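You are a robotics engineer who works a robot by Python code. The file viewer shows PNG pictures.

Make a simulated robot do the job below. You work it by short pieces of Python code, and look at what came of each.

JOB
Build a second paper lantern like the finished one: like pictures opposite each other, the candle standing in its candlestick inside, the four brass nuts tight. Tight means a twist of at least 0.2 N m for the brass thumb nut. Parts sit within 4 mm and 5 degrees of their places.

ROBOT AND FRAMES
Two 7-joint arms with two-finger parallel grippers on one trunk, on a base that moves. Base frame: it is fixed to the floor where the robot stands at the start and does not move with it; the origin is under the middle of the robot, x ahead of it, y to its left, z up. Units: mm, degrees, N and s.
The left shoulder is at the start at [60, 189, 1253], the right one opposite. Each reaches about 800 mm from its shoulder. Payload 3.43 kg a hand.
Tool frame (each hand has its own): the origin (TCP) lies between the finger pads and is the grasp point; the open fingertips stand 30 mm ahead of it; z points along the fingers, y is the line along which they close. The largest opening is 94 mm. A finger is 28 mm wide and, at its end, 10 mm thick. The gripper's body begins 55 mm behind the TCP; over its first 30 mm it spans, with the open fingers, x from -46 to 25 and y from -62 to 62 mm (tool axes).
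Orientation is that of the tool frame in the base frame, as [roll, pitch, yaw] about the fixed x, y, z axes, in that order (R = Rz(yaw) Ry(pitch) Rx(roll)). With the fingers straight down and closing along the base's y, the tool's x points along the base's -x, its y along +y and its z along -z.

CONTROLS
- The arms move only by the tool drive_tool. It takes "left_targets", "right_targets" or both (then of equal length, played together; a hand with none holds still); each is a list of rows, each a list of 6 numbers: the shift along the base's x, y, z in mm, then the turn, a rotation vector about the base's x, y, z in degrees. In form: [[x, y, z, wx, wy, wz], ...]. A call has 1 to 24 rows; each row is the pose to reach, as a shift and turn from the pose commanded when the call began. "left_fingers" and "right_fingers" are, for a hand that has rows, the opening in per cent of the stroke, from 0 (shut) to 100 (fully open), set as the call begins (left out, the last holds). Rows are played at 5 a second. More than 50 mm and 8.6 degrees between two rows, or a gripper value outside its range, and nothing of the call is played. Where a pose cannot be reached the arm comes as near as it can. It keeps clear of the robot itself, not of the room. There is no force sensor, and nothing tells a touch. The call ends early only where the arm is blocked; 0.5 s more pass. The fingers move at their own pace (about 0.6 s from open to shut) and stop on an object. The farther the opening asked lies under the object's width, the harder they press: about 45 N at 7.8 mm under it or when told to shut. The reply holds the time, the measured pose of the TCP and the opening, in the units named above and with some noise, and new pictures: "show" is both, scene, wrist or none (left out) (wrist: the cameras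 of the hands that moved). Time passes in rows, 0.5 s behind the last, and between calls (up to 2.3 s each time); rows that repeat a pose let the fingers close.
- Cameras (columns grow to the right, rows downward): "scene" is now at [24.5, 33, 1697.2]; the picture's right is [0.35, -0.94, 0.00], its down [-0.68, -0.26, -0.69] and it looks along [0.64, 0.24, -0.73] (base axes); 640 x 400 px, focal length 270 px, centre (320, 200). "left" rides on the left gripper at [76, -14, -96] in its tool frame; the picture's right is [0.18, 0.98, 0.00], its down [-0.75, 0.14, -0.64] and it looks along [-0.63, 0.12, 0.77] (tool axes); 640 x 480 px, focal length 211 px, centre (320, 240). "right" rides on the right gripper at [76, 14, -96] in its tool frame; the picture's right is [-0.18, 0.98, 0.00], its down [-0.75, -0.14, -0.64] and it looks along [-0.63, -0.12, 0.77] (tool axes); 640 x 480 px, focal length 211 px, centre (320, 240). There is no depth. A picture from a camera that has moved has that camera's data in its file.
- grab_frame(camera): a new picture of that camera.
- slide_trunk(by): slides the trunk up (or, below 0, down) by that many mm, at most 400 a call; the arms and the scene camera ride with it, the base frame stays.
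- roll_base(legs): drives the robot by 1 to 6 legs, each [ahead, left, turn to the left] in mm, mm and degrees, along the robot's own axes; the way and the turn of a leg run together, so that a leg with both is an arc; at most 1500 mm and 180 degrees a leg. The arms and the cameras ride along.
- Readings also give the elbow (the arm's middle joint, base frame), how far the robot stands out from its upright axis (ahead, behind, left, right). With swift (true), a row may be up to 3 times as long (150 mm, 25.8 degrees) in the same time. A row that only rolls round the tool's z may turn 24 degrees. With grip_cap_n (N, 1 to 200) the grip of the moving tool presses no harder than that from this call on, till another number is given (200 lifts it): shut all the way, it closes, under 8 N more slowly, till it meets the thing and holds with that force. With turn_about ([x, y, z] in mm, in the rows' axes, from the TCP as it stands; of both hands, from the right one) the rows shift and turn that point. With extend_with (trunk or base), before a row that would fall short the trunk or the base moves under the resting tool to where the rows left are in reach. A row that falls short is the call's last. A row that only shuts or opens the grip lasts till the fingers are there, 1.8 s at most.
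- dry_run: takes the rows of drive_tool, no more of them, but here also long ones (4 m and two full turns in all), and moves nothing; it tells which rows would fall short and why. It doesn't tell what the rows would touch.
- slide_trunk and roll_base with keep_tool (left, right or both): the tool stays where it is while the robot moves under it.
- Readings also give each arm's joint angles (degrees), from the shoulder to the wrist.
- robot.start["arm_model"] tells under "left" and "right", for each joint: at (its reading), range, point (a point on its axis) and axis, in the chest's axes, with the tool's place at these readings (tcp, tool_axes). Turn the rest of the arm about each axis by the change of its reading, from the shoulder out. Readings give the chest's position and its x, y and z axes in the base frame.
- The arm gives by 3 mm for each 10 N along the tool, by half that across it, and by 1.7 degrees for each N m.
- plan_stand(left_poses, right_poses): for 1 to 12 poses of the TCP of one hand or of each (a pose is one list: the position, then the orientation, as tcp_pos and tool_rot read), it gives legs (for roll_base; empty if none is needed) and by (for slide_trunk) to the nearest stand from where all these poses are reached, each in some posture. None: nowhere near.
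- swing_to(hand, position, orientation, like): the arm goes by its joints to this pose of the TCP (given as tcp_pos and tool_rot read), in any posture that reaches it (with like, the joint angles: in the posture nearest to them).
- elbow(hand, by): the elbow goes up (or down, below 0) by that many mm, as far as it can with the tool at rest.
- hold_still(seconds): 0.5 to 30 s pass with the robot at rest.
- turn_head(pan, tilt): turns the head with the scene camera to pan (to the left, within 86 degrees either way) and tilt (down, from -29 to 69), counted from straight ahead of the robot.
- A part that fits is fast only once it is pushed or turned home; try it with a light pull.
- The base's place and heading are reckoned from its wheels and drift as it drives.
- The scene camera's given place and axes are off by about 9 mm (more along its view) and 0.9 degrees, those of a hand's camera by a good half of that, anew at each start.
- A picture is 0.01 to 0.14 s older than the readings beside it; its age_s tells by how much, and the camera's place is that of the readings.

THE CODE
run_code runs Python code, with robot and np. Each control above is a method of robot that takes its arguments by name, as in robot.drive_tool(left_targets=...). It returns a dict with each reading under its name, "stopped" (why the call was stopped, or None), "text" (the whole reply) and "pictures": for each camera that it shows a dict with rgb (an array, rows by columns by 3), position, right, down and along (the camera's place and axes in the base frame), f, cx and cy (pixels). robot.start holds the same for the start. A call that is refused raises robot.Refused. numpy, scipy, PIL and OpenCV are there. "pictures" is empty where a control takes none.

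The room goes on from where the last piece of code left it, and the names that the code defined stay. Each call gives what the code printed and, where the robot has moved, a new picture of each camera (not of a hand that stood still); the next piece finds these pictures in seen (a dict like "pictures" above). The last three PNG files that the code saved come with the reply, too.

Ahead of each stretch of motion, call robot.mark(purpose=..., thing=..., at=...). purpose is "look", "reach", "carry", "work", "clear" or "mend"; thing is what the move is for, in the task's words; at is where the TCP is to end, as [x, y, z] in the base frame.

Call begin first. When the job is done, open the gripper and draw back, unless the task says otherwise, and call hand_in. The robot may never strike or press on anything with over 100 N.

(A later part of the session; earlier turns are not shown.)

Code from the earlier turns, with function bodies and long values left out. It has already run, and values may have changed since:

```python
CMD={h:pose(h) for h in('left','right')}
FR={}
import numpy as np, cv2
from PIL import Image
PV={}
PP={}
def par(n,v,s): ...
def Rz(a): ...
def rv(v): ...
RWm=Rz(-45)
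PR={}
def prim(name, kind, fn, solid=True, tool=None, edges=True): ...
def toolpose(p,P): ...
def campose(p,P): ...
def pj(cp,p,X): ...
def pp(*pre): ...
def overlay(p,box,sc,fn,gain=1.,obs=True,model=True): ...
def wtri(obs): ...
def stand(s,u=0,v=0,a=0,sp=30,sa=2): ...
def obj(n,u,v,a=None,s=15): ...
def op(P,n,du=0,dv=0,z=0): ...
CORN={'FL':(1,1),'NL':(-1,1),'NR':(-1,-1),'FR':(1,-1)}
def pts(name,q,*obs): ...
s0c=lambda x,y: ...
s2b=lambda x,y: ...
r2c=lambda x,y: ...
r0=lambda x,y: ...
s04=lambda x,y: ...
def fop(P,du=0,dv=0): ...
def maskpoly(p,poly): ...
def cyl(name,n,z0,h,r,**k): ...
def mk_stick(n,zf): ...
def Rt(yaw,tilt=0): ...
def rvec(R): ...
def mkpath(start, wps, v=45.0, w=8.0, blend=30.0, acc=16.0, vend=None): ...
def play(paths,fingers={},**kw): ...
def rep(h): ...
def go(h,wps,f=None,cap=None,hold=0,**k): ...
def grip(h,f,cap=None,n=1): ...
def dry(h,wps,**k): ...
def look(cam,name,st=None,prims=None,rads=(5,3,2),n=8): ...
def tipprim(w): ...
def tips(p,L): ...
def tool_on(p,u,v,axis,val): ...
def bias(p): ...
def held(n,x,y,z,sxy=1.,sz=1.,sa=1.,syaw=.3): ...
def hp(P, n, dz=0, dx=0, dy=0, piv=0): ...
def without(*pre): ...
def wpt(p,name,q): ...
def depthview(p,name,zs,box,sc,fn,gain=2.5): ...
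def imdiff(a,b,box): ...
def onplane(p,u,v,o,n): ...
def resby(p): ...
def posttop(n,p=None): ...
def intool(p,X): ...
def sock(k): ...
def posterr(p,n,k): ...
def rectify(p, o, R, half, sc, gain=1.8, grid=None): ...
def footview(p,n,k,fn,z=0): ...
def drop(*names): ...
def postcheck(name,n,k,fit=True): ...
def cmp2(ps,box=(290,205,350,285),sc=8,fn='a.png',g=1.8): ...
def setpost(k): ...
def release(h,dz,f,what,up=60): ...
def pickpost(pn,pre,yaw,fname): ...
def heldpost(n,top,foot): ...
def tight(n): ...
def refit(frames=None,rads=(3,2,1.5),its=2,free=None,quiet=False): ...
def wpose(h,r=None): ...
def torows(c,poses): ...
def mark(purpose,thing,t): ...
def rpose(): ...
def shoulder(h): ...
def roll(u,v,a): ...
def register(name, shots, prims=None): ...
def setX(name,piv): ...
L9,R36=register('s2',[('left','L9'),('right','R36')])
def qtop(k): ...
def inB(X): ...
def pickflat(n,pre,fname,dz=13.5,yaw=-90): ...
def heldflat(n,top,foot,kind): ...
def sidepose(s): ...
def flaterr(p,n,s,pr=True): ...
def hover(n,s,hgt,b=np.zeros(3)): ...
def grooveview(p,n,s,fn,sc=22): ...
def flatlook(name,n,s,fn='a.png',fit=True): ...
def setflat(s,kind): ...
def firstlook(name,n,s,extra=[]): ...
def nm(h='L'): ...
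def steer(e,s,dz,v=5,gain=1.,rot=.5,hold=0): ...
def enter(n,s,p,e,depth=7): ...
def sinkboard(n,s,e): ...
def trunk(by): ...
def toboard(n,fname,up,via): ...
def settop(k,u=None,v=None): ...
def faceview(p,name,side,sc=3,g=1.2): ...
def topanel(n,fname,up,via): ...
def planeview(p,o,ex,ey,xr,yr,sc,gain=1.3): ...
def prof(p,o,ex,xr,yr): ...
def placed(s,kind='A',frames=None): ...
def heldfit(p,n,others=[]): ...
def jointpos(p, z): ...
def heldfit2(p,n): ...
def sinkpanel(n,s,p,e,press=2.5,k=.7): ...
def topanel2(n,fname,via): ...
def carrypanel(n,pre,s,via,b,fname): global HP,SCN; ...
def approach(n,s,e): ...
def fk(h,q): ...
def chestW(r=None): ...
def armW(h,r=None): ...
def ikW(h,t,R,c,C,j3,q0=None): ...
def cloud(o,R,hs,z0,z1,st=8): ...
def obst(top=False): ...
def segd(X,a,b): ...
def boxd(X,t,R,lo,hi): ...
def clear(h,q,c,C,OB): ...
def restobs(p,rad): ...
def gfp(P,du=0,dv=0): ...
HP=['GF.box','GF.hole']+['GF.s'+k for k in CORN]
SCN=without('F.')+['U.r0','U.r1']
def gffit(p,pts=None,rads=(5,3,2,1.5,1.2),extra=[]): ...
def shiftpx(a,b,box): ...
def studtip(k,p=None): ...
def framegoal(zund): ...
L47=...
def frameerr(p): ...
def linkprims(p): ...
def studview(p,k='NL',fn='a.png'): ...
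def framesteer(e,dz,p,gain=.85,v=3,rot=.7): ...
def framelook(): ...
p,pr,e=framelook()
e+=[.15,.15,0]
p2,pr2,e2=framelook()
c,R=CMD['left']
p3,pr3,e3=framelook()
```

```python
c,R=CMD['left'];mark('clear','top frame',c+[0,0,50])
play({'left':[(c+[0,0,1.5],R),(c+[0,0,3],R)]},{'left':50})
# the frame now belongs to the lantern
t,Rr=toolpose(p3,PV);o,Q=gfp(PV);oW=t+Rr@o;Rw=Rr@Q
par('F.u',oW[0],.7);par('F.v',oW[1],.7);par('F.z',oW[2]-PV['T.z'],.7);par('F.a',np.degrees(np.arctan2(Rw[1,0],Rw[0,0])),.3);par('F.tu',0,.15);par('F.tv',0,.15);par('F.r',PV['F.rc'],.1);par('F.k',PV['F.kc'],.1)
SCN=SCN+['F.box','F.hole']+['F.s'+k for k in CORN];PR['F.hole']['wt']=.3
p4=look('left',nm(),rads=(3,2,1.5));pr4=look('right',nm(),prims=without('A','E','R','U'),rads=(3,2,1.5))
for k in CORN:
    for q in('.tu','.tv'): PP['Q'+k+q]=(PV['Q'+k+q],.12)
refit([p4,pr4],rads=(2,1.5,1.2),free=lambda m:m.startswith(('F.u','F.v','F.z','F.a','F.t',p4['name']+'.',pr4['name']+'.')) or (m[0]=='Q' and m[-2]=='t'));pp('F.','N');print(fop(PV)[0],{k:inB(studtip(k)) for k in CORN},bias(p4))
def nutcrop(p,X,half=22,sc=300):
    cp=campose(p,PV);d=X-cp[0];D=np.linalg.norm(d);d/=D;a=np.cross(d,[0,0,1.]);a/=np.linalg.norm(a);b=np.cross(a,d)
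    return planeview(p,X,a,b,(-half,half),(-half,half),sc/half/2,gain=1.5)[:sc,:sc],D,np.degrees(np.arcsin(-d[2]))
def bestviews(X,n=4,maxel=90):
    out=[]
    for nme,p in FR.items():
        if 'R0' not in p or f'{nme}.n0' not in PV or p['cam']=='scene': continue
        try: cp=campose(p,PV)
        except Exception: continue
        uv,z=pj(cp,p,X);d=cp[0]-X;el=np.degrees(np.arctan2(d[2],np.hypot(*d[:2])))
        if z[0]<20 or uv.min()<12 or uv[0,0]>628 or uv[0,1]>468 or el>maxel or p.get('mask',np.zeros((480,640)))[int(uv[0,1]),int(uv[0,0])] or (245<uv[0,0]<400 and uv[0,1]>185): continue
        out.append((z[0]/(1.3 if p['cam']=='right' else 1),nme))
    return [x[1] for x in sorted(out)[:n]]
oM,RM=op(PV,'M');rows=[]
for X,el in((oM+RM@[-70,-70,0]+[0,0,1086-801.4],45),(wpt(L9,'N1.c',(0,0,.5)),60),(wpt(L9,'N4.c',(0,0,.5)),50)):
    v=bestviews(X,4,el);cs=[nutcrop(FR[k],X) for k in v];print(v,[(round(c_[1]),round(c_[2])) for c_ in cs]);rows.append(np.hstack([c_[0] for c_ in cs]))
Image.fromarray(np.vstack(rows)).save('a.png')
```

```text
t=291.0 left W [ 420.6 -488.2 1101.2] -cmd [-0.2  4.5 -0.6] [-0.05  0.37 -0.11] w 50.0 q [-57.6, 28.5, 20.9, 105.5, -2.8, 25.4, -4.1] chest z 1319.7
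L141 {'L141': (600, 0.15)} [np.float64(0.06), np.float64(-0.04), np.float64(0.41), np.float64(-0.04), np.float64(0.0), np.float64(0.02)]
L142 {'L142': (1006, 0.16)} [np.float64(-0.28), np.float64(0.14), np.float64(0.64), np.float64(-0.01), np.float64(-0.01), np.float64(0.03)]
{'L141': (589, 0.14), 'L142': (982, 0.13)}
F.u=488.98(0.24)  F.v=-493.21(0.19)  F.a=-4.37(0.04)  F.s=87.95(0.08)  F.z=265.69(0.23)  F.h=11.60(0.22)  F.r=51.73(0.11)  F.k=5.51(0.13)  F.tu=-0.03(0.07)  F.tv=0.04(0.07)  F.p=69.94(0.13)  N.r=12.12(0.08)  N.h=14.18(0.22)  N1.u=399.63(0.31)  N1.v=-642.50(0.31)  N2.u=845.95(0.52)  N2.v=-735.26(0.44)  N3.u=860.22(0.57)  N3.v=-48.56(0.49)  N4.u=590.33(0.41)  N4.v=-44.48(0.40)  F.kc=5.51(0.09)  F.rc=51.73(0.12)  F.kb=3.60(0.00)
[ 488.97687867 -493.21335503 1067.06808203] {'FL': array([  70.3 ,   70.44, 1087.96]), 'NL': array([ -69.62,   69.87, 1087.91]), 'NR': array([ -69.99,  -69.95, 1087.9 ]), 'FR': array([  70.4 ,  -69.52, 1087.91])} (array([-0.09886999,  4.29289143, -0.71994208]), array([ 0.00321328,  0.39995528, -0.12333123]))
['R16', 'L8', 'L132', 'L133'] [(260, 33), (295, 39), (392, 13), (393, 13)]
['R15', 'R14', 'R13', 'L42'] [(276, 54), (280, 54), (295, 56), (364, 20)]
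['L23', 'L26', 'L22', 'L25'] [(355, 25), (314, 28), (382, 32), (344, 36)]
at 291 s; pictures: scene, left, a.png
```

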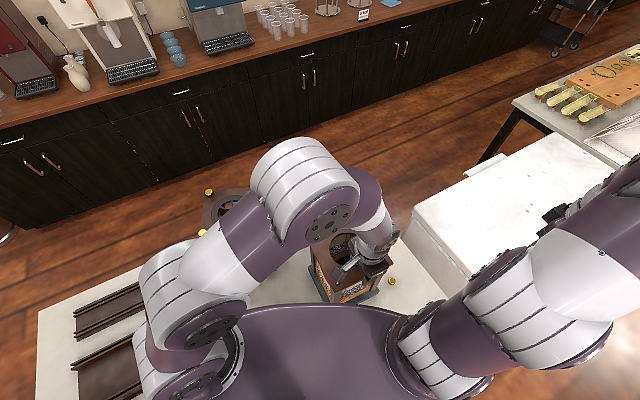

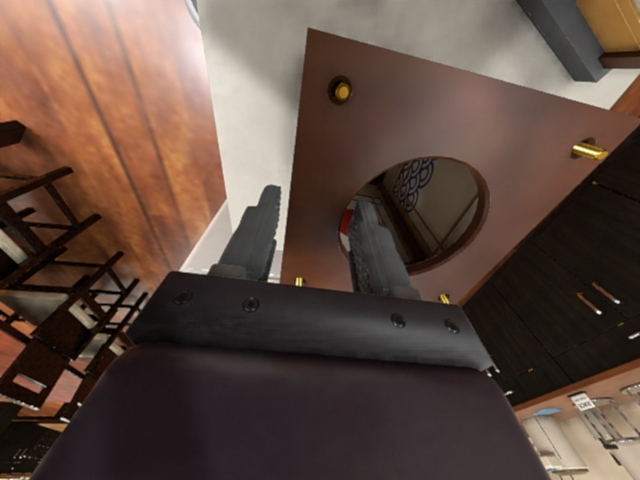

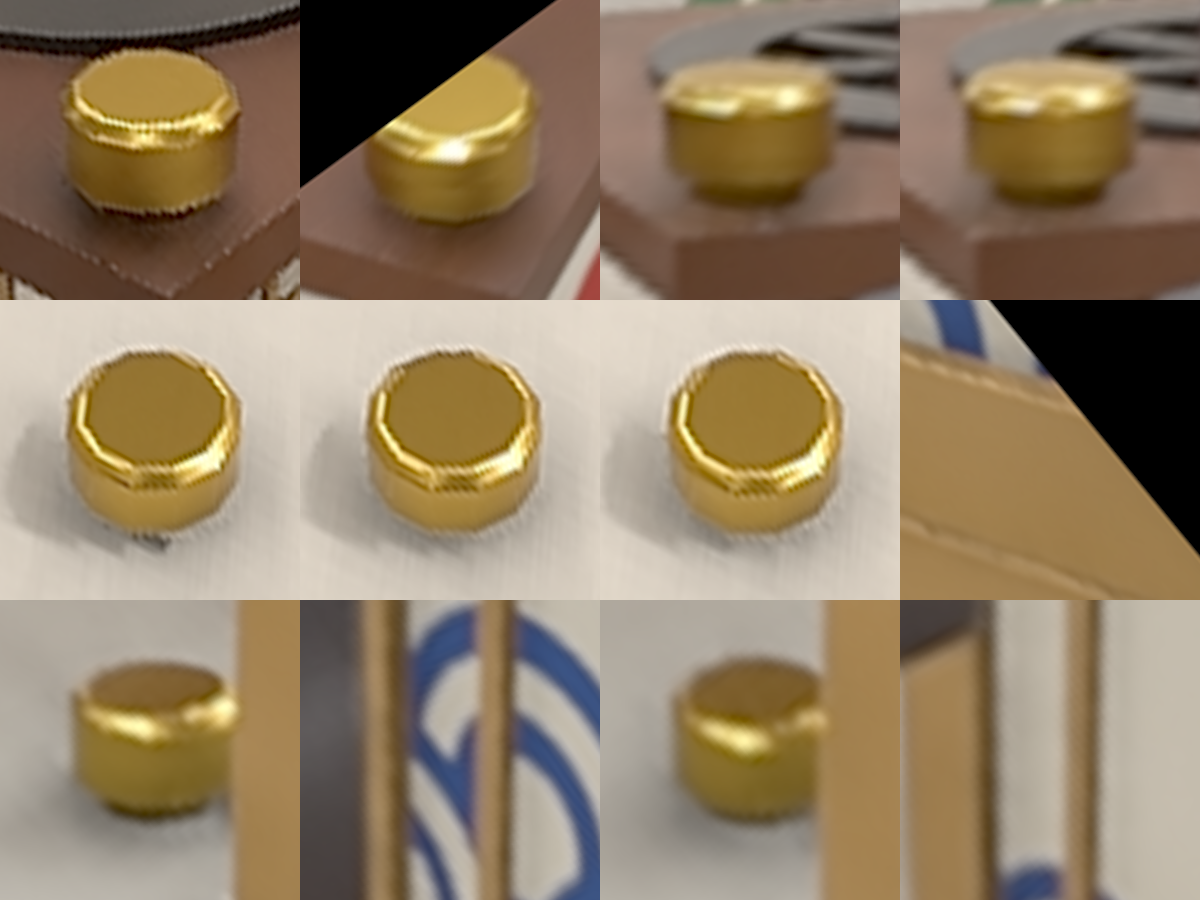

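```python
for k,v,s in(('R',12.3,.5),('rh',8,.8),('hh',4,.8),('h1',10,1),('H',16,1),('rt',10,.8)): par('NN.'+k,v,s)
def nutprims(n,posef,tool=None):
    def at(P,z): o,R=posef(P);return o+R[:,2]*z,R
    prim(n+'.hub','cyl',lambda P:(*at(P,0),(P['NN.rh'],P['NN.rh'],P['NN.hh'])),tool=tool)
    prim(n+'.head','cyl',lambda P:(*at(P,P['NN.hh']),(P['NN.R'],P['NN.R'],P['NN.h1'])),tool=tool)
    prim(n+'.top','circ',lambda P:(*at(P,0),(P['NN.rt'],P['NN.rt'],P['NN.H'])),tool=tool);PR[n+'.top']['wt']=.5
    return [n+'.hub',n+'.head',n+'.top']
NP={n:nutprims(n,lambda P,n=n:op(P,n)) for n in('N1','N2','N3','N4')}
par('MN.z',0,2)
for k,(a,b) in CORN.items():
    par('MN'+k+'.du',0,.7);par('MN'+k+'.dv',0,.7)
    NP['M'+k]=nutprims('MN'+k,lambda P,a=a,b=b,k=k:op(P,'M',du=70*a+P['MN'+k+'.du'],dv=70*b+P['MN'+k+'.dv'],z=P['B.h']+P['M.ph']+P['F.h']+P['MN.z']))
def swapn(L): return [x for x in L if not(x[0]=='N' and x.endswith('.c'))]+sum([NP[n] for n in('N1','N2','N3','N4') if n+'.c' in L],[])
SCN=swapn(SCN)
fs=[FR[k] for k in('R13','R14','R15','R16','R17','R24','L132','L133','L34','L36','L39','L127')]
for p in fs: p['prims']=swapn(p['prims'])+sum([NP['M'+k] for k in CORN],[])
for n in('N1','N2','N3','N4'):
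    for q in'uv': PP[n+'.'+q]=(PV[n+'.'+q],1.5)
refit(fs,rads=(2.5,2,1.5,1.2),free=lambda m:m.startswith(('NN.','MN','N1.','N2.','N3.','N4.')));pp('NN','MN','N1','N2','N3','N4')
def nutover(p,X,half=17,sc=12):
    uv=pj(campose(p,PV),p,X)[0][0];x,y=int(uv[0]),int(uv[1]);return overlay(p,(x-half,y-half,x+half,y+half),sc,None,1.5)
XM=oM+RM@[-70,-70,0]+[0,0,1086-801.4]
Image.fromarray(np.hstack([nutover(FR['R15'],wpt(L9,'N1.head',(0,0,.5))),nutover(FR['R16'],XM),nutover(FR['L133'],XM)])).save('a.png')
```

```text
{'R13': (1143, 0.2), 'R14': (1099, 0.32), 'R15': (1089, 0.3), 'R16': (1390, 0.14), 'R17': (1445, 0.2), 'R24': (1339, 0.17), 'L132': (579, 0.21), 'L133': (559, 0.24), 'L34': (991, 0.23), 'L36': (820, 0.31), 'L39': (440, 0.17), 'L127': (367, 0.24)}
N1.u=399.18(0.06)  N1.v=-642.38(0.13)  N2.u=844.82(0.58)  N2.v=-734.76(0.64)  N3.u=859.45(0.32)  N3.v=-48.92(0.30)  N4.u=590.00(0.38)  N4.v=-44.34(0.44)  NN.R=12.54(0.05)  NN.rh=8.67(0.25)  NN.hh=4.21(0.20)  NN.h1=10.79(0.14)  NN.H=15.95(0.21)  NN.rt=10.74(0.10)  MN.z=0.72(0.18)  MNFL.du=0.03(0.40)  MNFL.dv=0.30(0.45)  MNNL.du=-0.17(0.18)  MNNL.dv=0.05(0.27)  MNNR.du=0.24(0.18)  MNNR.dv=0.20(0.20)  MNFR.du=0.00(0.00)  MNFR.dv=0.00(0.00)
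at 291 s; pictures: a.png
```

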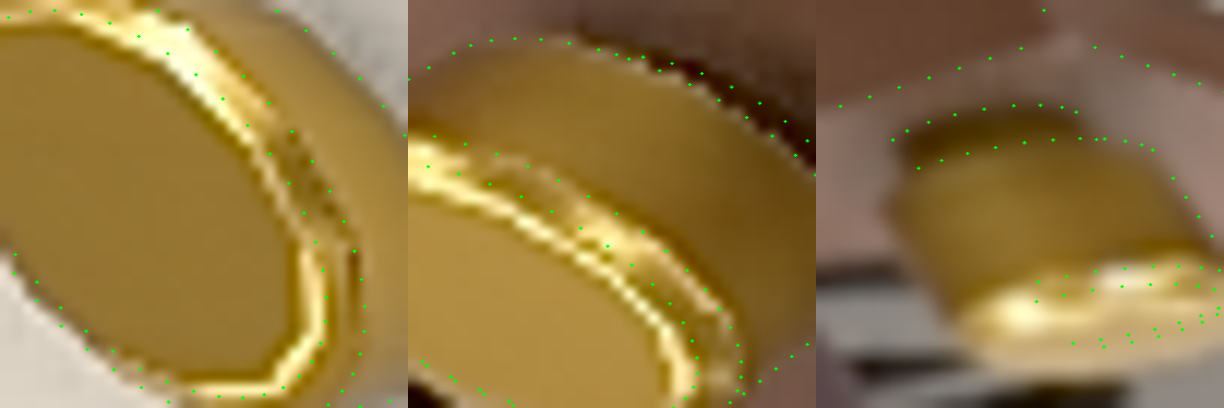

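```python
ZN=32.6
def nutpos(n): return op(PV,n)[0]
def nutfit(n,p,others=[]):
    for q in'uv': PP[n+'.'+q]=(PV[n+'.'+q],1.2)
    refit([p]+others,rads=(2.5,2,1.5),free=lambda m:m.startswith((n+'.',p['name']+'.')),quiet=True);pp(n+'.');X=intool(p,nutpos(n));print('nut foot in tool',X,'bias',*[x.round(2) for x in bias(p)]);return X
def pathclear(h,wp,OB,j3=25,step=2,**k):
    c,C=chestW();q=None;out={}
    for t_,R_ in mkpath(CMD[h],wp,**k)[::step]:
        q,er=ikW(h,t_,R_,c,C,j3,q)
        for o,d in clear(h,q,c,C,OB).items():
            P,T,ax=fk(h,q);d['finger']=round(float(boxd(OB[o],t_,R_,np.array([-14,-45,-55]),np.array([14,45,30]))))
            for a,v in d.items(): out[o+'.'+a]=min(out.get(o+'.'+a,1e3),v)
    print(out,q.round());return out
OB=obst();OB['own']=np.vstack([OB['own'],cloud(*op(PV,'B'),88,1067,1079)])
c,R=CMD['left'];bl=np.array([.5,3.5,0]);tg=nutpos('N4')+[0,0,ZN];Rg=Rt(0)
wp=[(c+[0,0,50],R,35),((545,-300,1152),Rt(-60)),((590,-130,1080),Rt(-20)),(tg+[0,0,110]-bl,Rg),(tg+[0,0,42]-bl,Rg,25)]
r=dry('left',wp+[(tg-bl,Rg)],blend=35);pathclear('left',wp,OB,blend=35)
```

```text
left hand would fall short: row 10, 11, 12, 13, 14, 15, 16, 17, 18, 19, 20, 21 (row 10: the arm would meet the robot's body; short by 17.0 mm and 4.0 degrees; another posture of the arm reaches the last pose; with extend_with the robot looks for a place from which the rows are in reach)
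Traceback (most recent call last):
  File "code135", line 17, in <module>
    r=dry('left',wp+[(tg-bl,Rg)],blend=35);pathclear('left',wp,OB,blend=35)
                                           ~~~~~~~~~^^^^^^^^^^^^^^^^^^^^^^^
  File "code135", line 8, in pathclear
    for t_,R_ in mkpath(CMD[h],wp,**k)[::step]:
                 ~~~~~~^^^^^^^^^^^^^^^
TypeError: unsupported operand type(s) for -: 'tuple' and 'tuple'
at 291 s; pictures: scene
```

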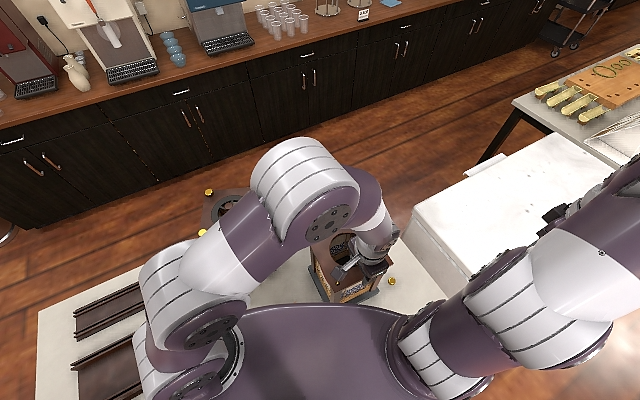

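```python
def pathclear(h,wp,OB,j3=25,step=2,**k):
    c,C=chestW();q=None;out={};wp=[(np.array(x[0],float),)+tuple(x[1:]) for x in wp]
    for t_,R_ in mkpath(CMD[h],wp,**k)[::step]:
        q,er=ikW(h,t_,R_,c,C,j3,q)
        for o,d in clear(h,q,c,C,OB).items():
            d['finger']=round(float(boxd(OB[o],t_,R_,np.array([-14,-45,-55]),np.array([14,45,30]))))
            for a,v in d.items(): out[o+'.'+a]=min(out.get(o+'.'+a,1e3),v)
    print(out,q.round());return out
c,R=CMD['left']
for yw,via in((-80,(612,-150,1110)),(-100,(612,-150,1110))):
    Rg=Rt(yw);wp=[(c+[0,0,50],R,35),((555,-310,1152),Rt(-92)),(via,Rt(-92)),(tg+[5,0,130]-bl,Rg),(tg+[0,0,42]-bl,Rg,25)]
    r=dry('left',wp+[(tg-bl,Rg)],blend=35);pathclear('left',wp,OB,blend=35)
def dryrows(h,poses):
    r=robot.dry_run(**{h+'_targets':torows(CMD[h],poses)});print(r['text'][:260]);return r
for k in('NL','FL','FR'):
    t=studtip(k)+[0,0,24];print(k,end=' ');dryrows('left',[(c+[0,0,30],R),(t+[0,0,20],Rt(-90))]+[(t,Rt(y)) for y in list(range(-60,75,30))+list(range(60,-241,-30))])
```

```text
every row is in reach
{'own.fore': 199, 'own.upper': 344, 'own.wrist': 100, 'own.body': 85, 'own.cam': 109, 'own.finger': 7, 'model.fore': 116, 'model.upper': 166, 'model.wrist': 94, 'model.body': 50, 'model.cam': 136, 'model.finger': 48} [  52.   66.   25.  117.   -0.  -28. -102.]
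every row is in reach
{'own.fore': 199, 'own.upper': 344, 'own.wrist': 100, 'own.body': 85, 'own.cam': 109, 'own.finger': 7, 'model.fore': 116, 'model.upper': 166, 'model.wrist': 94, 'model.body': 53, 'model.cam': 132, 'model.finger': 48} [  52.   66.   25.  117.   -0.  -28. -122.]
NL left hand would fall short: row 3, 4, 5, 6, 7, 8, 9, 10, 11, 12, 13, 14, 15 (row 3: the arm would meet the robot's body; short by 11.0 mm and 17.0 degrees; another posture of the arm reaches the last pose; with extend_with the robot looks for a place from whic
FL every row is in reach
FR every row is in reach
at 291 s; pictures: scene
```

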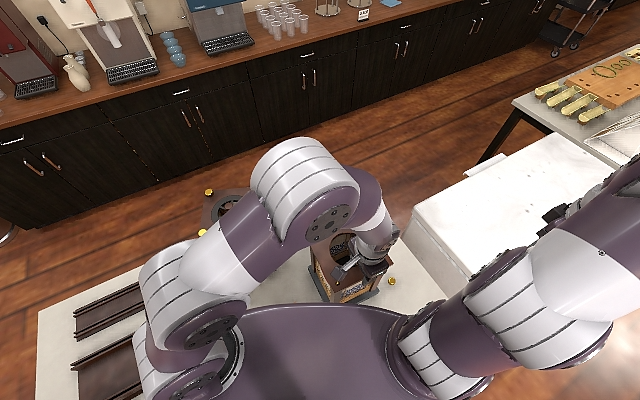

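```python
def drylast(h,t,R):
    r=robot.dry_run(**{h+'_targets':torows(CMD[h],[(t,R)])});return r['text']
for y in(-45,-30,0): print('NL',y,drylast('left',studtip('NL')+[0,0,24],Rt(y))[:330])
for y in(-60,-30,0): print('NR',y,drylast('right',studtip('NR')+[0,0,24],Rt(y))[:330])
for k in('FL','FR'): print(k,drylast('right',studtip(k)+[0,0,24],Rt(-10))[:330])
print(robot.plan_stand(left_poses=[list(RWm.T@(studtip('NL')+[0,0,24]))+[180,0,float((y+180+45+180)%360-180)] for y in(-60,-30,0,30)]))
```

```text
NL -45 left hand would fall short: row 1 (row 1: the arm would meet the robot's body; short by 50.0 mm and 32.0 degrees; the last pose is in reach with the trunk moved by -50.0 mm; with extend_with the robot looks for a place from which the rows are in reach)
NL -30 left hand would fall short: row 1 (row 1: the arm would meet the robot's body; short by 54.0 mm and 46.0 degrees; the last pose is in reach with the trunk moved by -50.0 mm; with extend_with the robot looks for a place from which the rows are in reach)
NL 0 left hand would fall short: row 1 (row 1: the arm would meet the robot's body; short by 59.0 mm and 73.0 degrees; the last pose is in reach with the trunk moved by -50.0 mm; with extend_with the robot looks for a place from which the rows are in reach)
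NR -60 right hand would fall short: row 1 (row 1: the arm would meet the other arm; short by 24.0 mm and 4.0 degrees; no clear posture reaches the last pose from here; it does with the base 0.0 mm ahead and 100.0 to the left; it does with the tool turned by [15.0, -4.0, 0.0] degrees about the base axes; with extend_with the robot looks
NR -30 right hand would fall short: row 1 (row 1: the arm would meet the other arm; short by 16.0 mm and 1.0 degrees; no clear posture reaches the last pose from here; it does with the base 0.0 mm ahead and 100.0 to the left; it does with the tool turned by [7.0, 13.0, 0.0] degrees about the base axes; with extend_with the robot looks 
NR 0 right hand would fall short: row 1 (row 1: the arm would meet the other arm; short by 16.0 mm and 0.0 degrees; no clear posture reaches the last pose from here; it does with the base 71.0 mm ahead and 71.0 to the left; it does with the tool turned by [0.0, 15.0, 0.0] degrees about the base axes; with extend_with the robot looks 
FL right hand would fall short: row 1 (row 1: the arm would meet the other arm; short by 214.0 mm and 1.0 degrees; the last pose is in reach with the trunk moved by -100.0 mm; with extend_with the robot looks for a place from which the rows are in reach)
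FR every row is in reach
{'stopped': None, 'text': 'legs: []\nby: -100.0', 'legs': [], 'by': -100.0, 'pictures': {}}
at 291 s; pictures: scene
```

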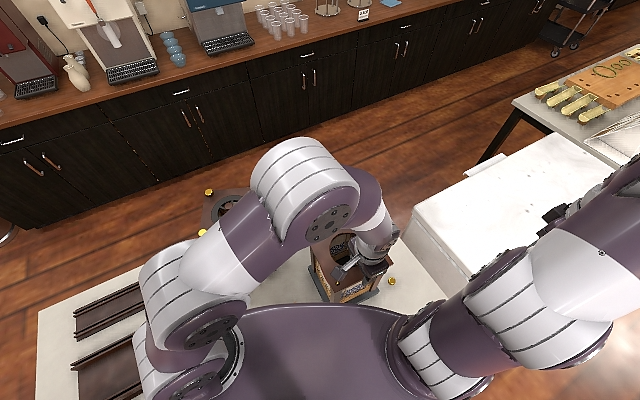

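```python
c,R=CMD['left'];Rg=Rt(-80);tg=nutpos('N4')+[0,0,ZN]
wp=[(c+[0,0,50],R,35),((555,-310,1152),Rt(-92)),((612,-150,1110),Rt(-90)),(tg+[5,0,190]-bl,Rg),(tg+[0,0,115]-bl,Rg,35)]
r=dry('left',wp,blend=35)
if r['text'].startswith('every'):
    mark('reach','brass thumb nut',tg)
    go('left',wp,blend=35,f=44)
    trunk(-70)
    L50=look('left','L50');X=nutfit('N4',L50)
    _=overlay(L50,(200,40,460,300),3.6,'a.png',1.5)
```

```text
every row is in reach
t=295.5 left W [589.4 -44.1 950.6] -cmd [-0.1  3.7  1.6] [-0.07  0.39 -0.03] w 44.1 q [52.8, 35.1, 51.6, 110.4, 0.1, -16.9, -103.1] chest z 1318.0
trunk None -68.3 [-821.0, 169.0]
t=296.9 left W [589.9 -43.8 879.3] -cmd [0.4 4.1 0.3] [-0.05  0.3  -0.03] w 44.1 q [52.9, 35.2, 51.6, 110.4, 0.0, -17.0, -103.1] chest z 1249.7
t=296.9 right W [ 234.9 -797.2 1166.9] -cmd [ 2.1  6.1 -0.4] [-0.41  0.08  0.09] w 46.1 q [56.8, 15.0, 5.7, 114.1, 0.1, 45.1, -79.5] chest z 1249.7
L50 {'L50': (789, 0.26)} [np.float64(-0.6), np.float64(0.4), np.float64(0.88), np.float64(0.03), np.float64(-0.09), np.float64(0.04)]
N4.u=589.90(0.16)  N4.v=-43.40(0.16)
nut foot in tool [-0.76  1.23 78.12] bias [-0.72  5.04  0.52] [-0.04  0.16  0.02]
at 297 s; pictures: scene, right, left, a.png
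```

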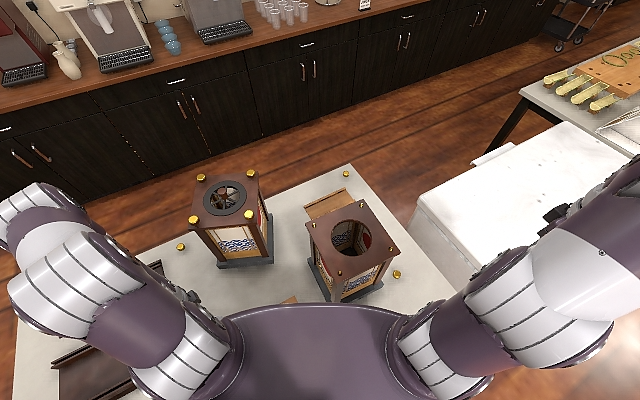

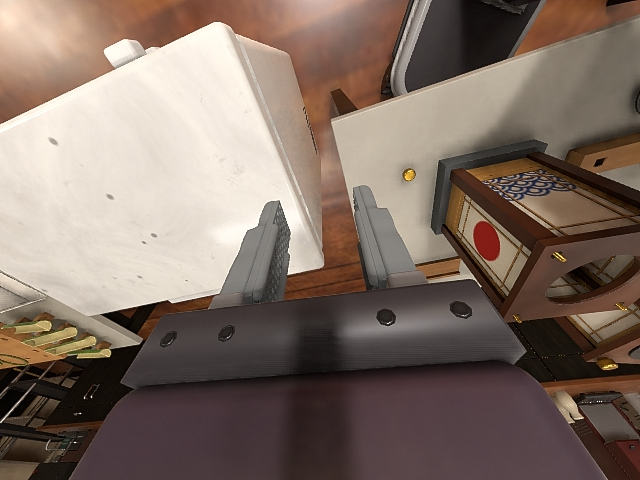

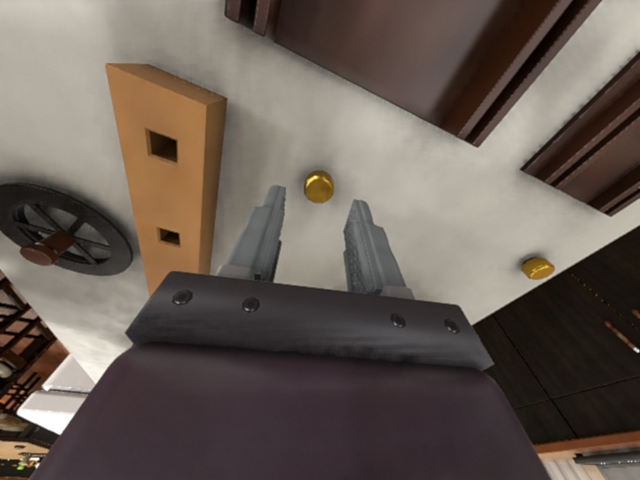

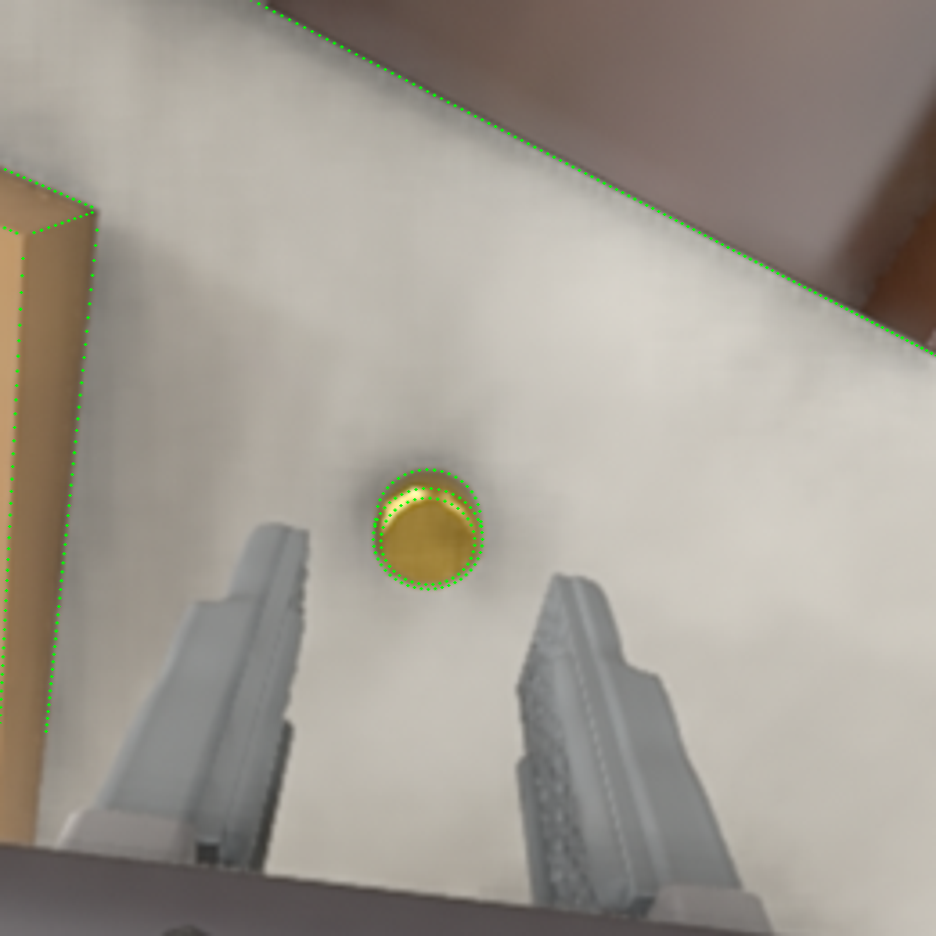

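```python
def nutdown(h,n,p,X,name):
    c,R=CMD[h];t,Rr=toolpose(p,PV);b,br=bias(p);R2=rv(-br*[.6,.6,0])@R;d=nutpos(n)+[0,0,ZN]-t
    go(h,[(c+d+[0,0,12],R2,25),(c+d,R2,8)],v=25,blend=4,f=34)
    p2=look(h,name,rads=(3,2,1.5));X=nutfit(n,p2,[p]);return p2,X
L51,X=nutdown('left','N4',L50,X,'L51')
_=overlay(L51,(250,150,390,270),8,'a.png',1.5)
```

```text
t=298.1 left W [590.  -43.8 833.2] -cmd [-0.6  4.6 -0.3] [-0.1   0.49 -0.03] w 34.0 q [52.6, 45.1, 53.2, 101.4, 0.0, -19.5, -102.8] chest z 1249.7
L51 {'L51': (736, 0.27)} [np.float64(0.38), np.float64(-0.42), np.float64(-0.38), np.float64(0.1), np.float64(0.01), np.float64(0.04)]
N4.u=589.91(0.11)  N4.v=-43.28(0.11)
nut foot in tool [ 0.3   0.25 31.1 ] bias [-0.72  4.82 -0.98] [-0.01  0.44 -0.01]
at 298 s; pictures: scene, left, a.png
```

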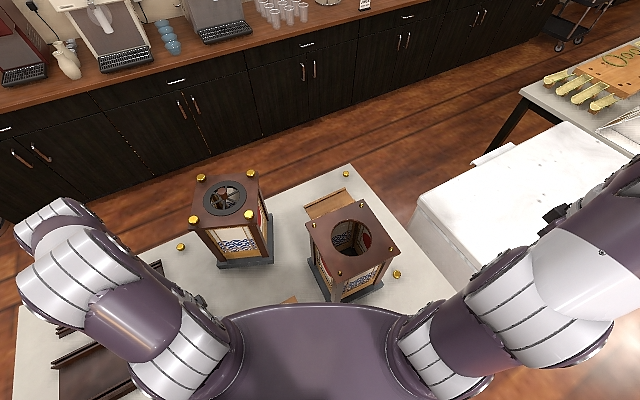

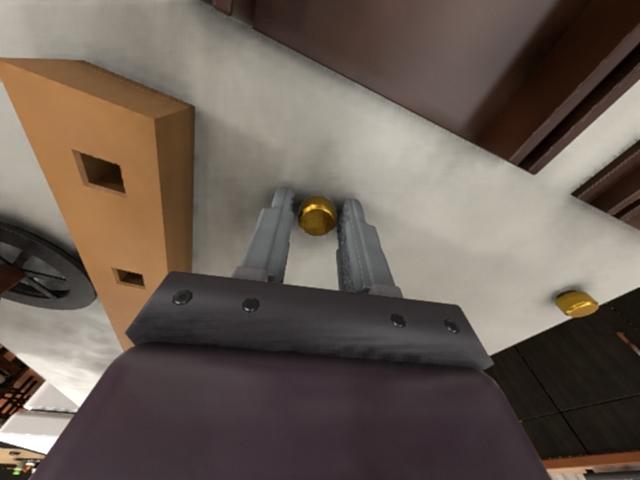

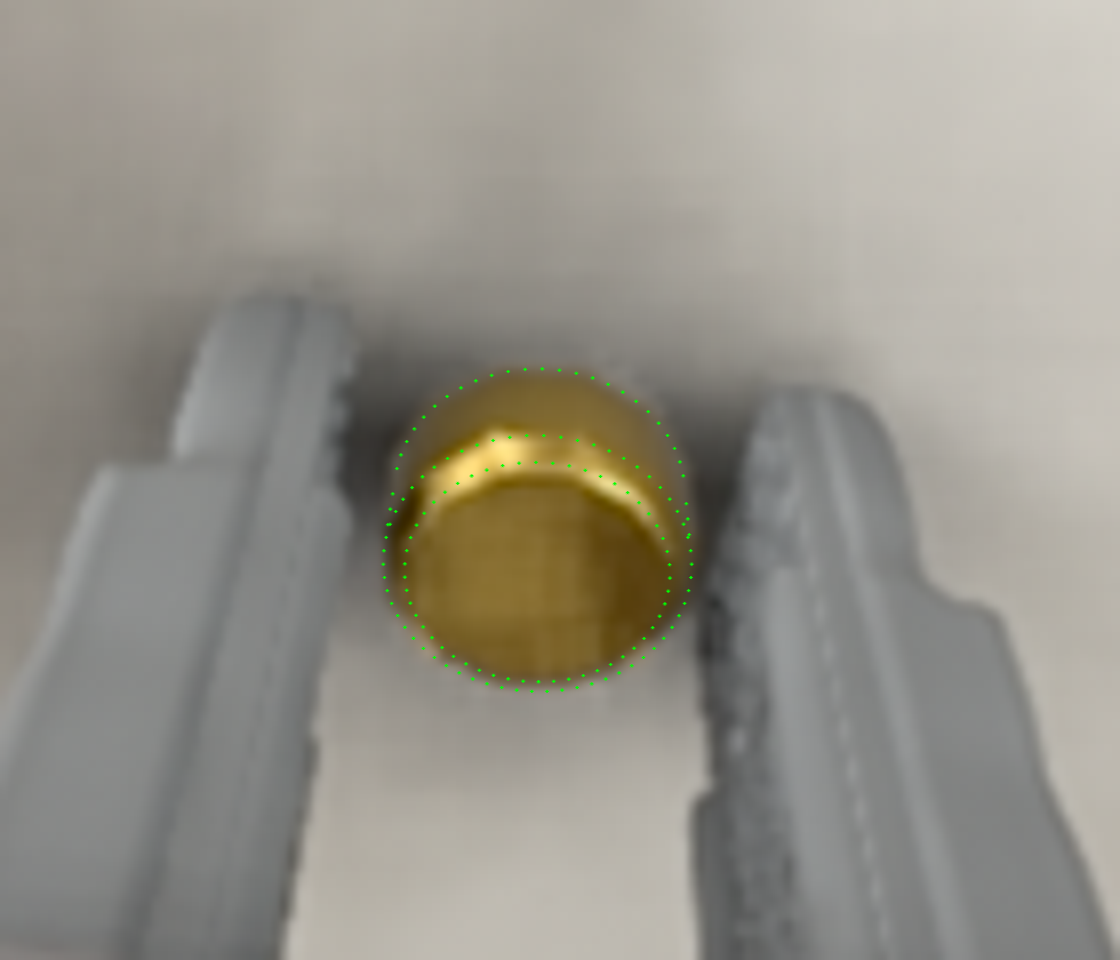

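```python
def heldnut(n,X):
    par(n+'.x',X[0],.6);par(n+'.y',0,.1);par(n+'.z',X[2],.6)
    L=nutprims(n,lambda P:(np.array([P[n+'.x'],P[n+'.y'],P[n+'.z']]),np.diag([1.,-1,-1])),tool=1);return L
def startyaw(h,t,q7=165):
    d=t[:2]-shoulder(h)[:2];return q7+np.degrees(np.arctan2(d[1],d[0]))+1
def nuterr(p,n,k,pr=True):
    t,R=toolpose(p,PV);s=studtip(k);foot=t+R@np.array([PV[n+'.x'],PV[n+'.y'],PV[n+'.z']]);ax=t+R[:,2]*((s[2]-t[2])/R[2,2])
    if pr: print('nut foot - stud tip',(foot-s).round(2),'tool axis - stud',(ax-s)[:2].round(2),'tilt',np.degrees(-R[:2,2]).round(2))
    return foot-s,(ax-s)
HP=heldnut('GN4',X);SCN=without('N4.');c,R=CMD['left'];k='NL';s=studtip(k)
y0=startyaw('left',s);bl=np.array([-.2,4.3,-.3]);tp=s+[0,0,24+X[2]]-bl;print(y0,tp)
wp=[(c+[0,0,25],R,14),(c+[8,0,200],R),((615,-150,1130),Rt(-75)),((560,-310,1175),Rt(-15)),(tp+[0,0,25],Rt(y0-20)),(tp,Rt(y0),14)]
r=dry('left',wp,blend=35,w=8.4);pathclear('left',wp,OB,blend=35)
if r['text'].startswith('every'):
    grip('left',0,n=2);G51=look('left','G51',prims=SCN+HP,rads=(2,1.5));drop('G51')
    refit([G51],rads=(2,1.5),free=lambda m:m in('GN4.x','GN4.y'),quiet=True);pp('GN4')
    mark('carry','brass thumb nut',s+[0,0,X[2]-2]);go('left',wp,blend=35,w=8.4)
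    L52=look('left','L52',prims=SCN+HP,rads=(4,3,2));drop('L52');print(bias(L52));nuterr(L52,'GN4',k)
    cmp2([L51,G51,L52],(290,165,345,245),7.5,'a.png',1.5);_=overlay(L52,(100,0,540,300),2.9,'b.png',1.5)
```

```text
80.87227977495682 [ 425.49132953 -422.38072841 1143.31135002]
every row is in reach
{'own.fore': 226, 'own.upper': 365, 'own.wrist': 126, 'own.body': 119, 'own.cam': 146, 'own.finger': 34, 'model.fore': 107, 'model.upper': 136, 'model.wrist': 108, 'model.body': 70, 'model.cam': 156, 'model.finger': 58} [-55.  -0.  25. 115.   0.  41. 159.]
t=298.8 left W [590.5 -44.1 833.6] -cmd [-0.1  4.4  0.1] [-0.1   0.49 -0.03] w 24.4 q [52.4, 45.0, 53.2, 101.5, 0.1, -19.4, -102.7] chest z 1249.7
G51 {'G51': (731, 0.26)} [np.float64(0.41), np.float64(-0.43), np.float64(-0.47), np.float64(0.11), np.float64(0.02), np.float64(0.03)]
GN4.x=0.54(0.16)  GN4.y=0.01(0.09)  GN4.z=31.10(0.00)
t=306.2 left W [ 424.1 -418.8 1143.5] -cmd [-1.4  3.6  0.2] [ 0.03 -0.41 -0.3 ] w 24.4 q [-55.7, 3.8, 18.1, 120.6, -0.6, 37.4, 166.6] chest z 1250.2
L52 {'L52': (864, 0.21)} [np.float64(-0.6), np.float64(0.17), np.float64(-0.18), np.float64(-0.05), np.float64(0.12), np.float64(0.1)]
(array([-1.42074215,  3.83407207,  0.36382967]), array([-0.0399461 , -0.28893606, -0.23423282]))
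nut foot - stud tip [-1.16 -1.02 24.66] tool axis - stud [-0.94 -0.51] tilt [-0.29  0.04]
at 306 s; pictures: scene, left, a.png, b.png
```

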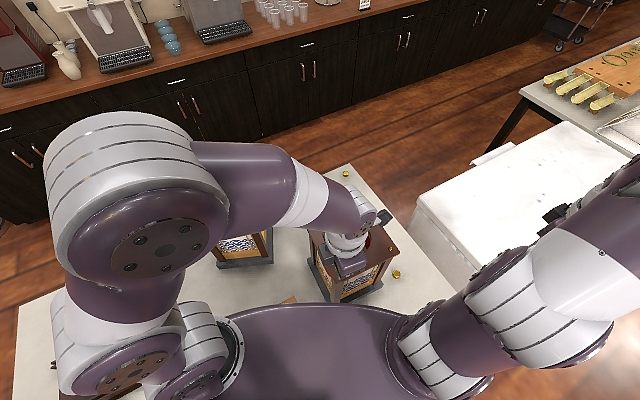

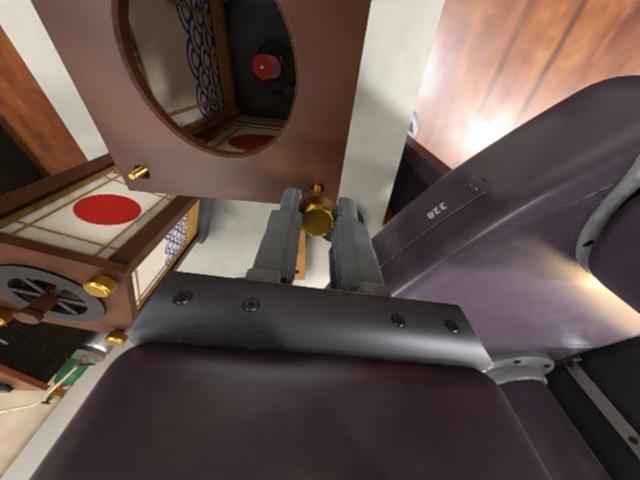

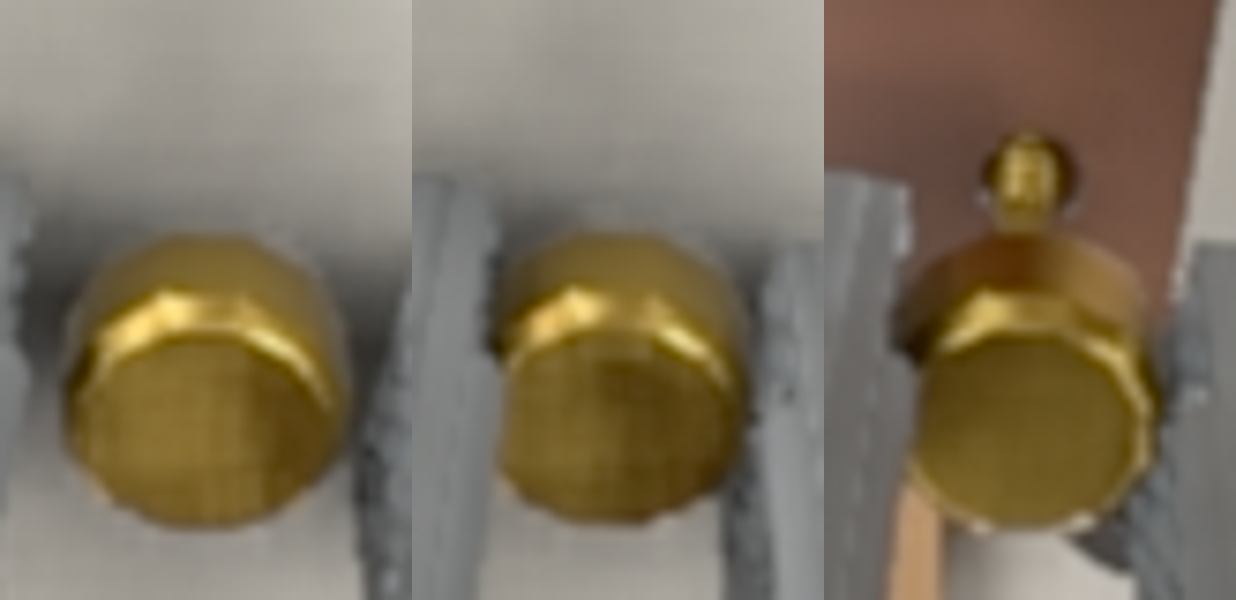

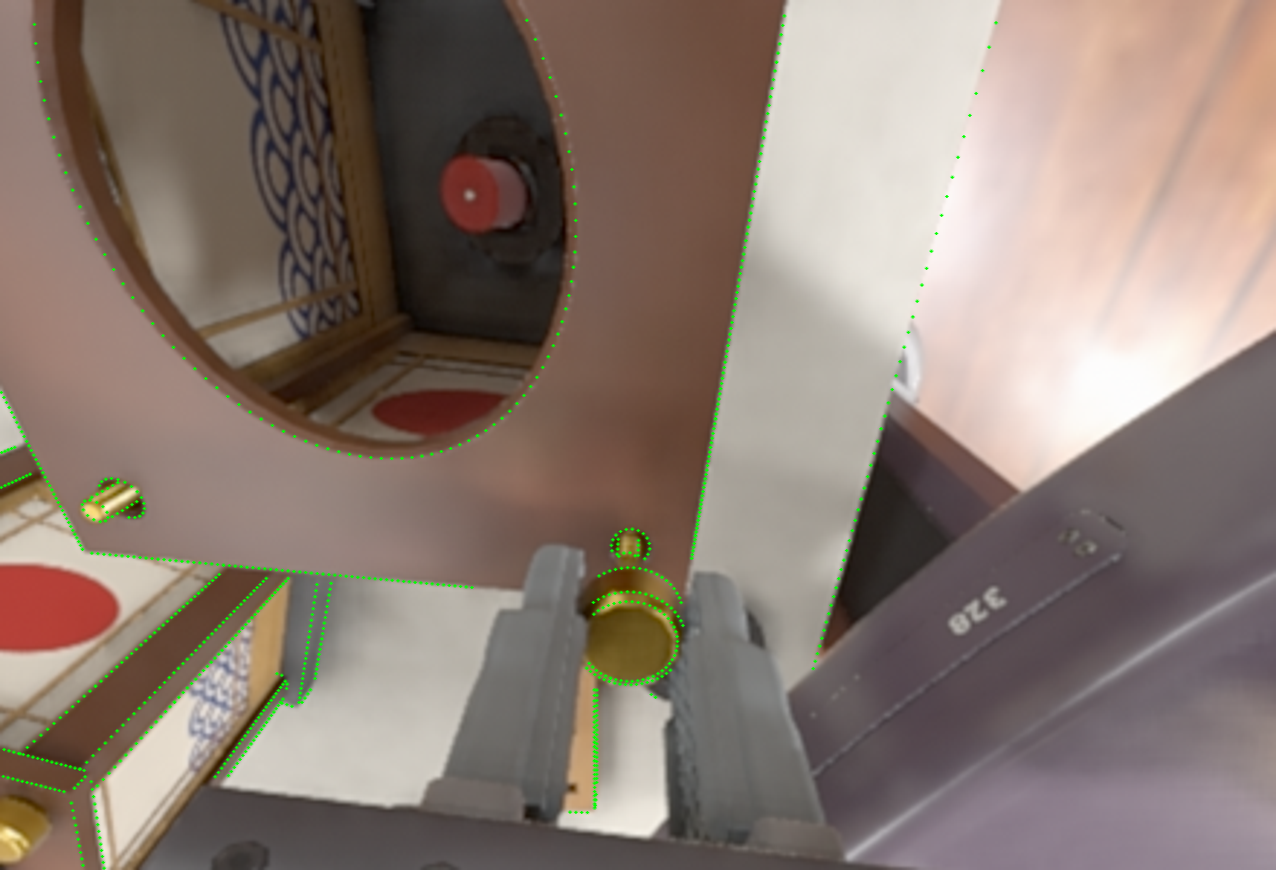

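```python
def lookF(h,prims,rads=(3,2,1.5),fit=True):
    # pose against the whole scene, letting the frame shift a little
    p=look(h,nm(),prims=prims,rads=rads);drop(p['name']);return p
def nutsteer(h,p,n,k,gap,gain=.8,v=7,tilt=.6):
    f,a=nuterr(p,n,k,False);c,R=CMD[h];t,Rr=toolpose(p,PV);w=np.degrees(np.cross(-Rr[:,2],[0,0,1.]))*tilt;Q=rv(w)
    foot=c+R[:,2]*PV[n+'.z'];c2=foot+Q@(c-foot)-gain*np.r_[(.7*f+.3*a)[:2],0];dz=gap-f[2];kk=min(abs(dz)*.4,max(f[2]*.4,.4))
    go(h,[(c2+[0,0,-kk],Q@R,min(v,4)),(c2+[0,0,dz],Q@R,v)],blend=min(kk,1.5),acc=4)
nutsteer('left',L52,'GN4',k,2.2)
p=lookF('left',SCN+HP);print(bias(p));f,a=nuterr(p,'GN4',k)
_=overlay(p,(100,0,540,300),2.9,'b.png',1.5)
```

```text
t=307.9 left W [ 425.2 -418.4 1120.2] -cmd [-1.3  3.3 -0.6] [-0.09 -0.57 -0.3 ] w 24.4 q [-55.3, 5.8, 20.4, 120.9, -0.6, 32.8, 166.3] chest z 1250.2
L143 {'L143': (780, 0.18)} [np.float64(0.2), np.float64(0.6), np.float64(0.34), np.float64(-0.03), np.float64(0.08), np.float64(0.03)]
(array([-0.70726761,  4.20421198,  0.45481591]), array([-0.10957915, -0.44872131, -0.25364036]))
nut foot - stud tip [0.51 0.01 2.29] tool axis - stud [0.62 0.53] tilt [-0.28  0.09]
at 308 s; pictures: scene, left, b.png
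```

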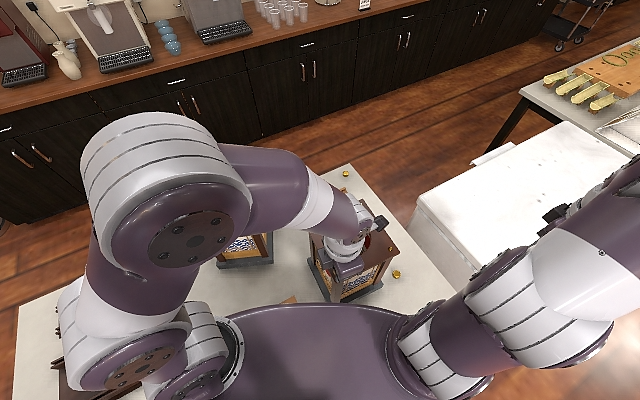

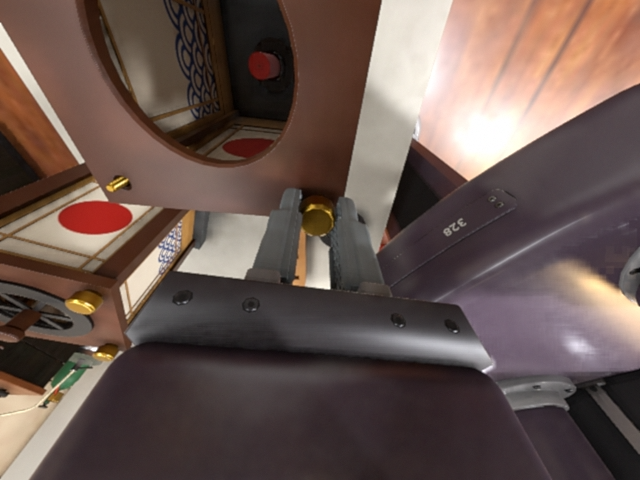

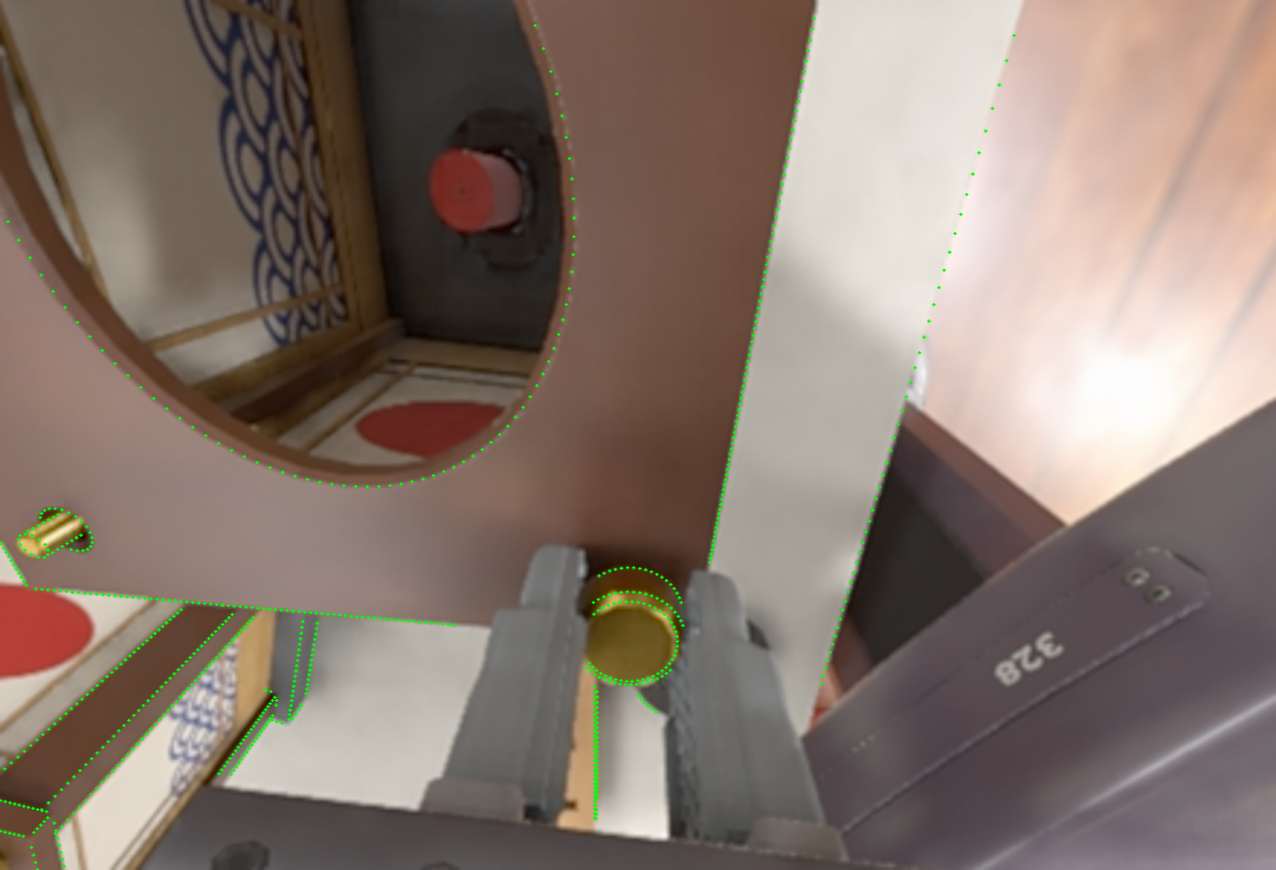

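```python
b0=bias(p)[0]
nutsteer('left',p,'GN4',k,-3.3,gain=.7,v=2,tilt=0)
p1=lookF('left',SCN+HP);print(bias(p1)[0]-b0);f,a=nuterr(p1,'GN4',k)
cmp2([p,p1],(290,165,345,245),7.5,'a.png',1.5)
```

```text
t=308.8 left W [ 424.7 -417.9 1114.7] -cmd [-1.4  3.9 -0.6] [ 0.03 -0.49 -0.3 ] w 24.4 q [-55.4, 6.4, 20.9, 120.8, -0.5, 31.9, 166.3] chest z 1250.2
L144 {'L144': (748, 0.21)} [np.float64(-0.23), np.float64(0.33), np.float64(1.19), np.float64(-0.05), np.float64(0.07), np.float64(0.05)]
[-0.25609295 -0.27024844  0.18792902]
nut foot - stud tip [-0.14 -0.35 -3.11] tool axis - stud [-0.05  0.18] tilt [-0.25  0.03]
at 309 s; pictures: scene, left, a.png
```

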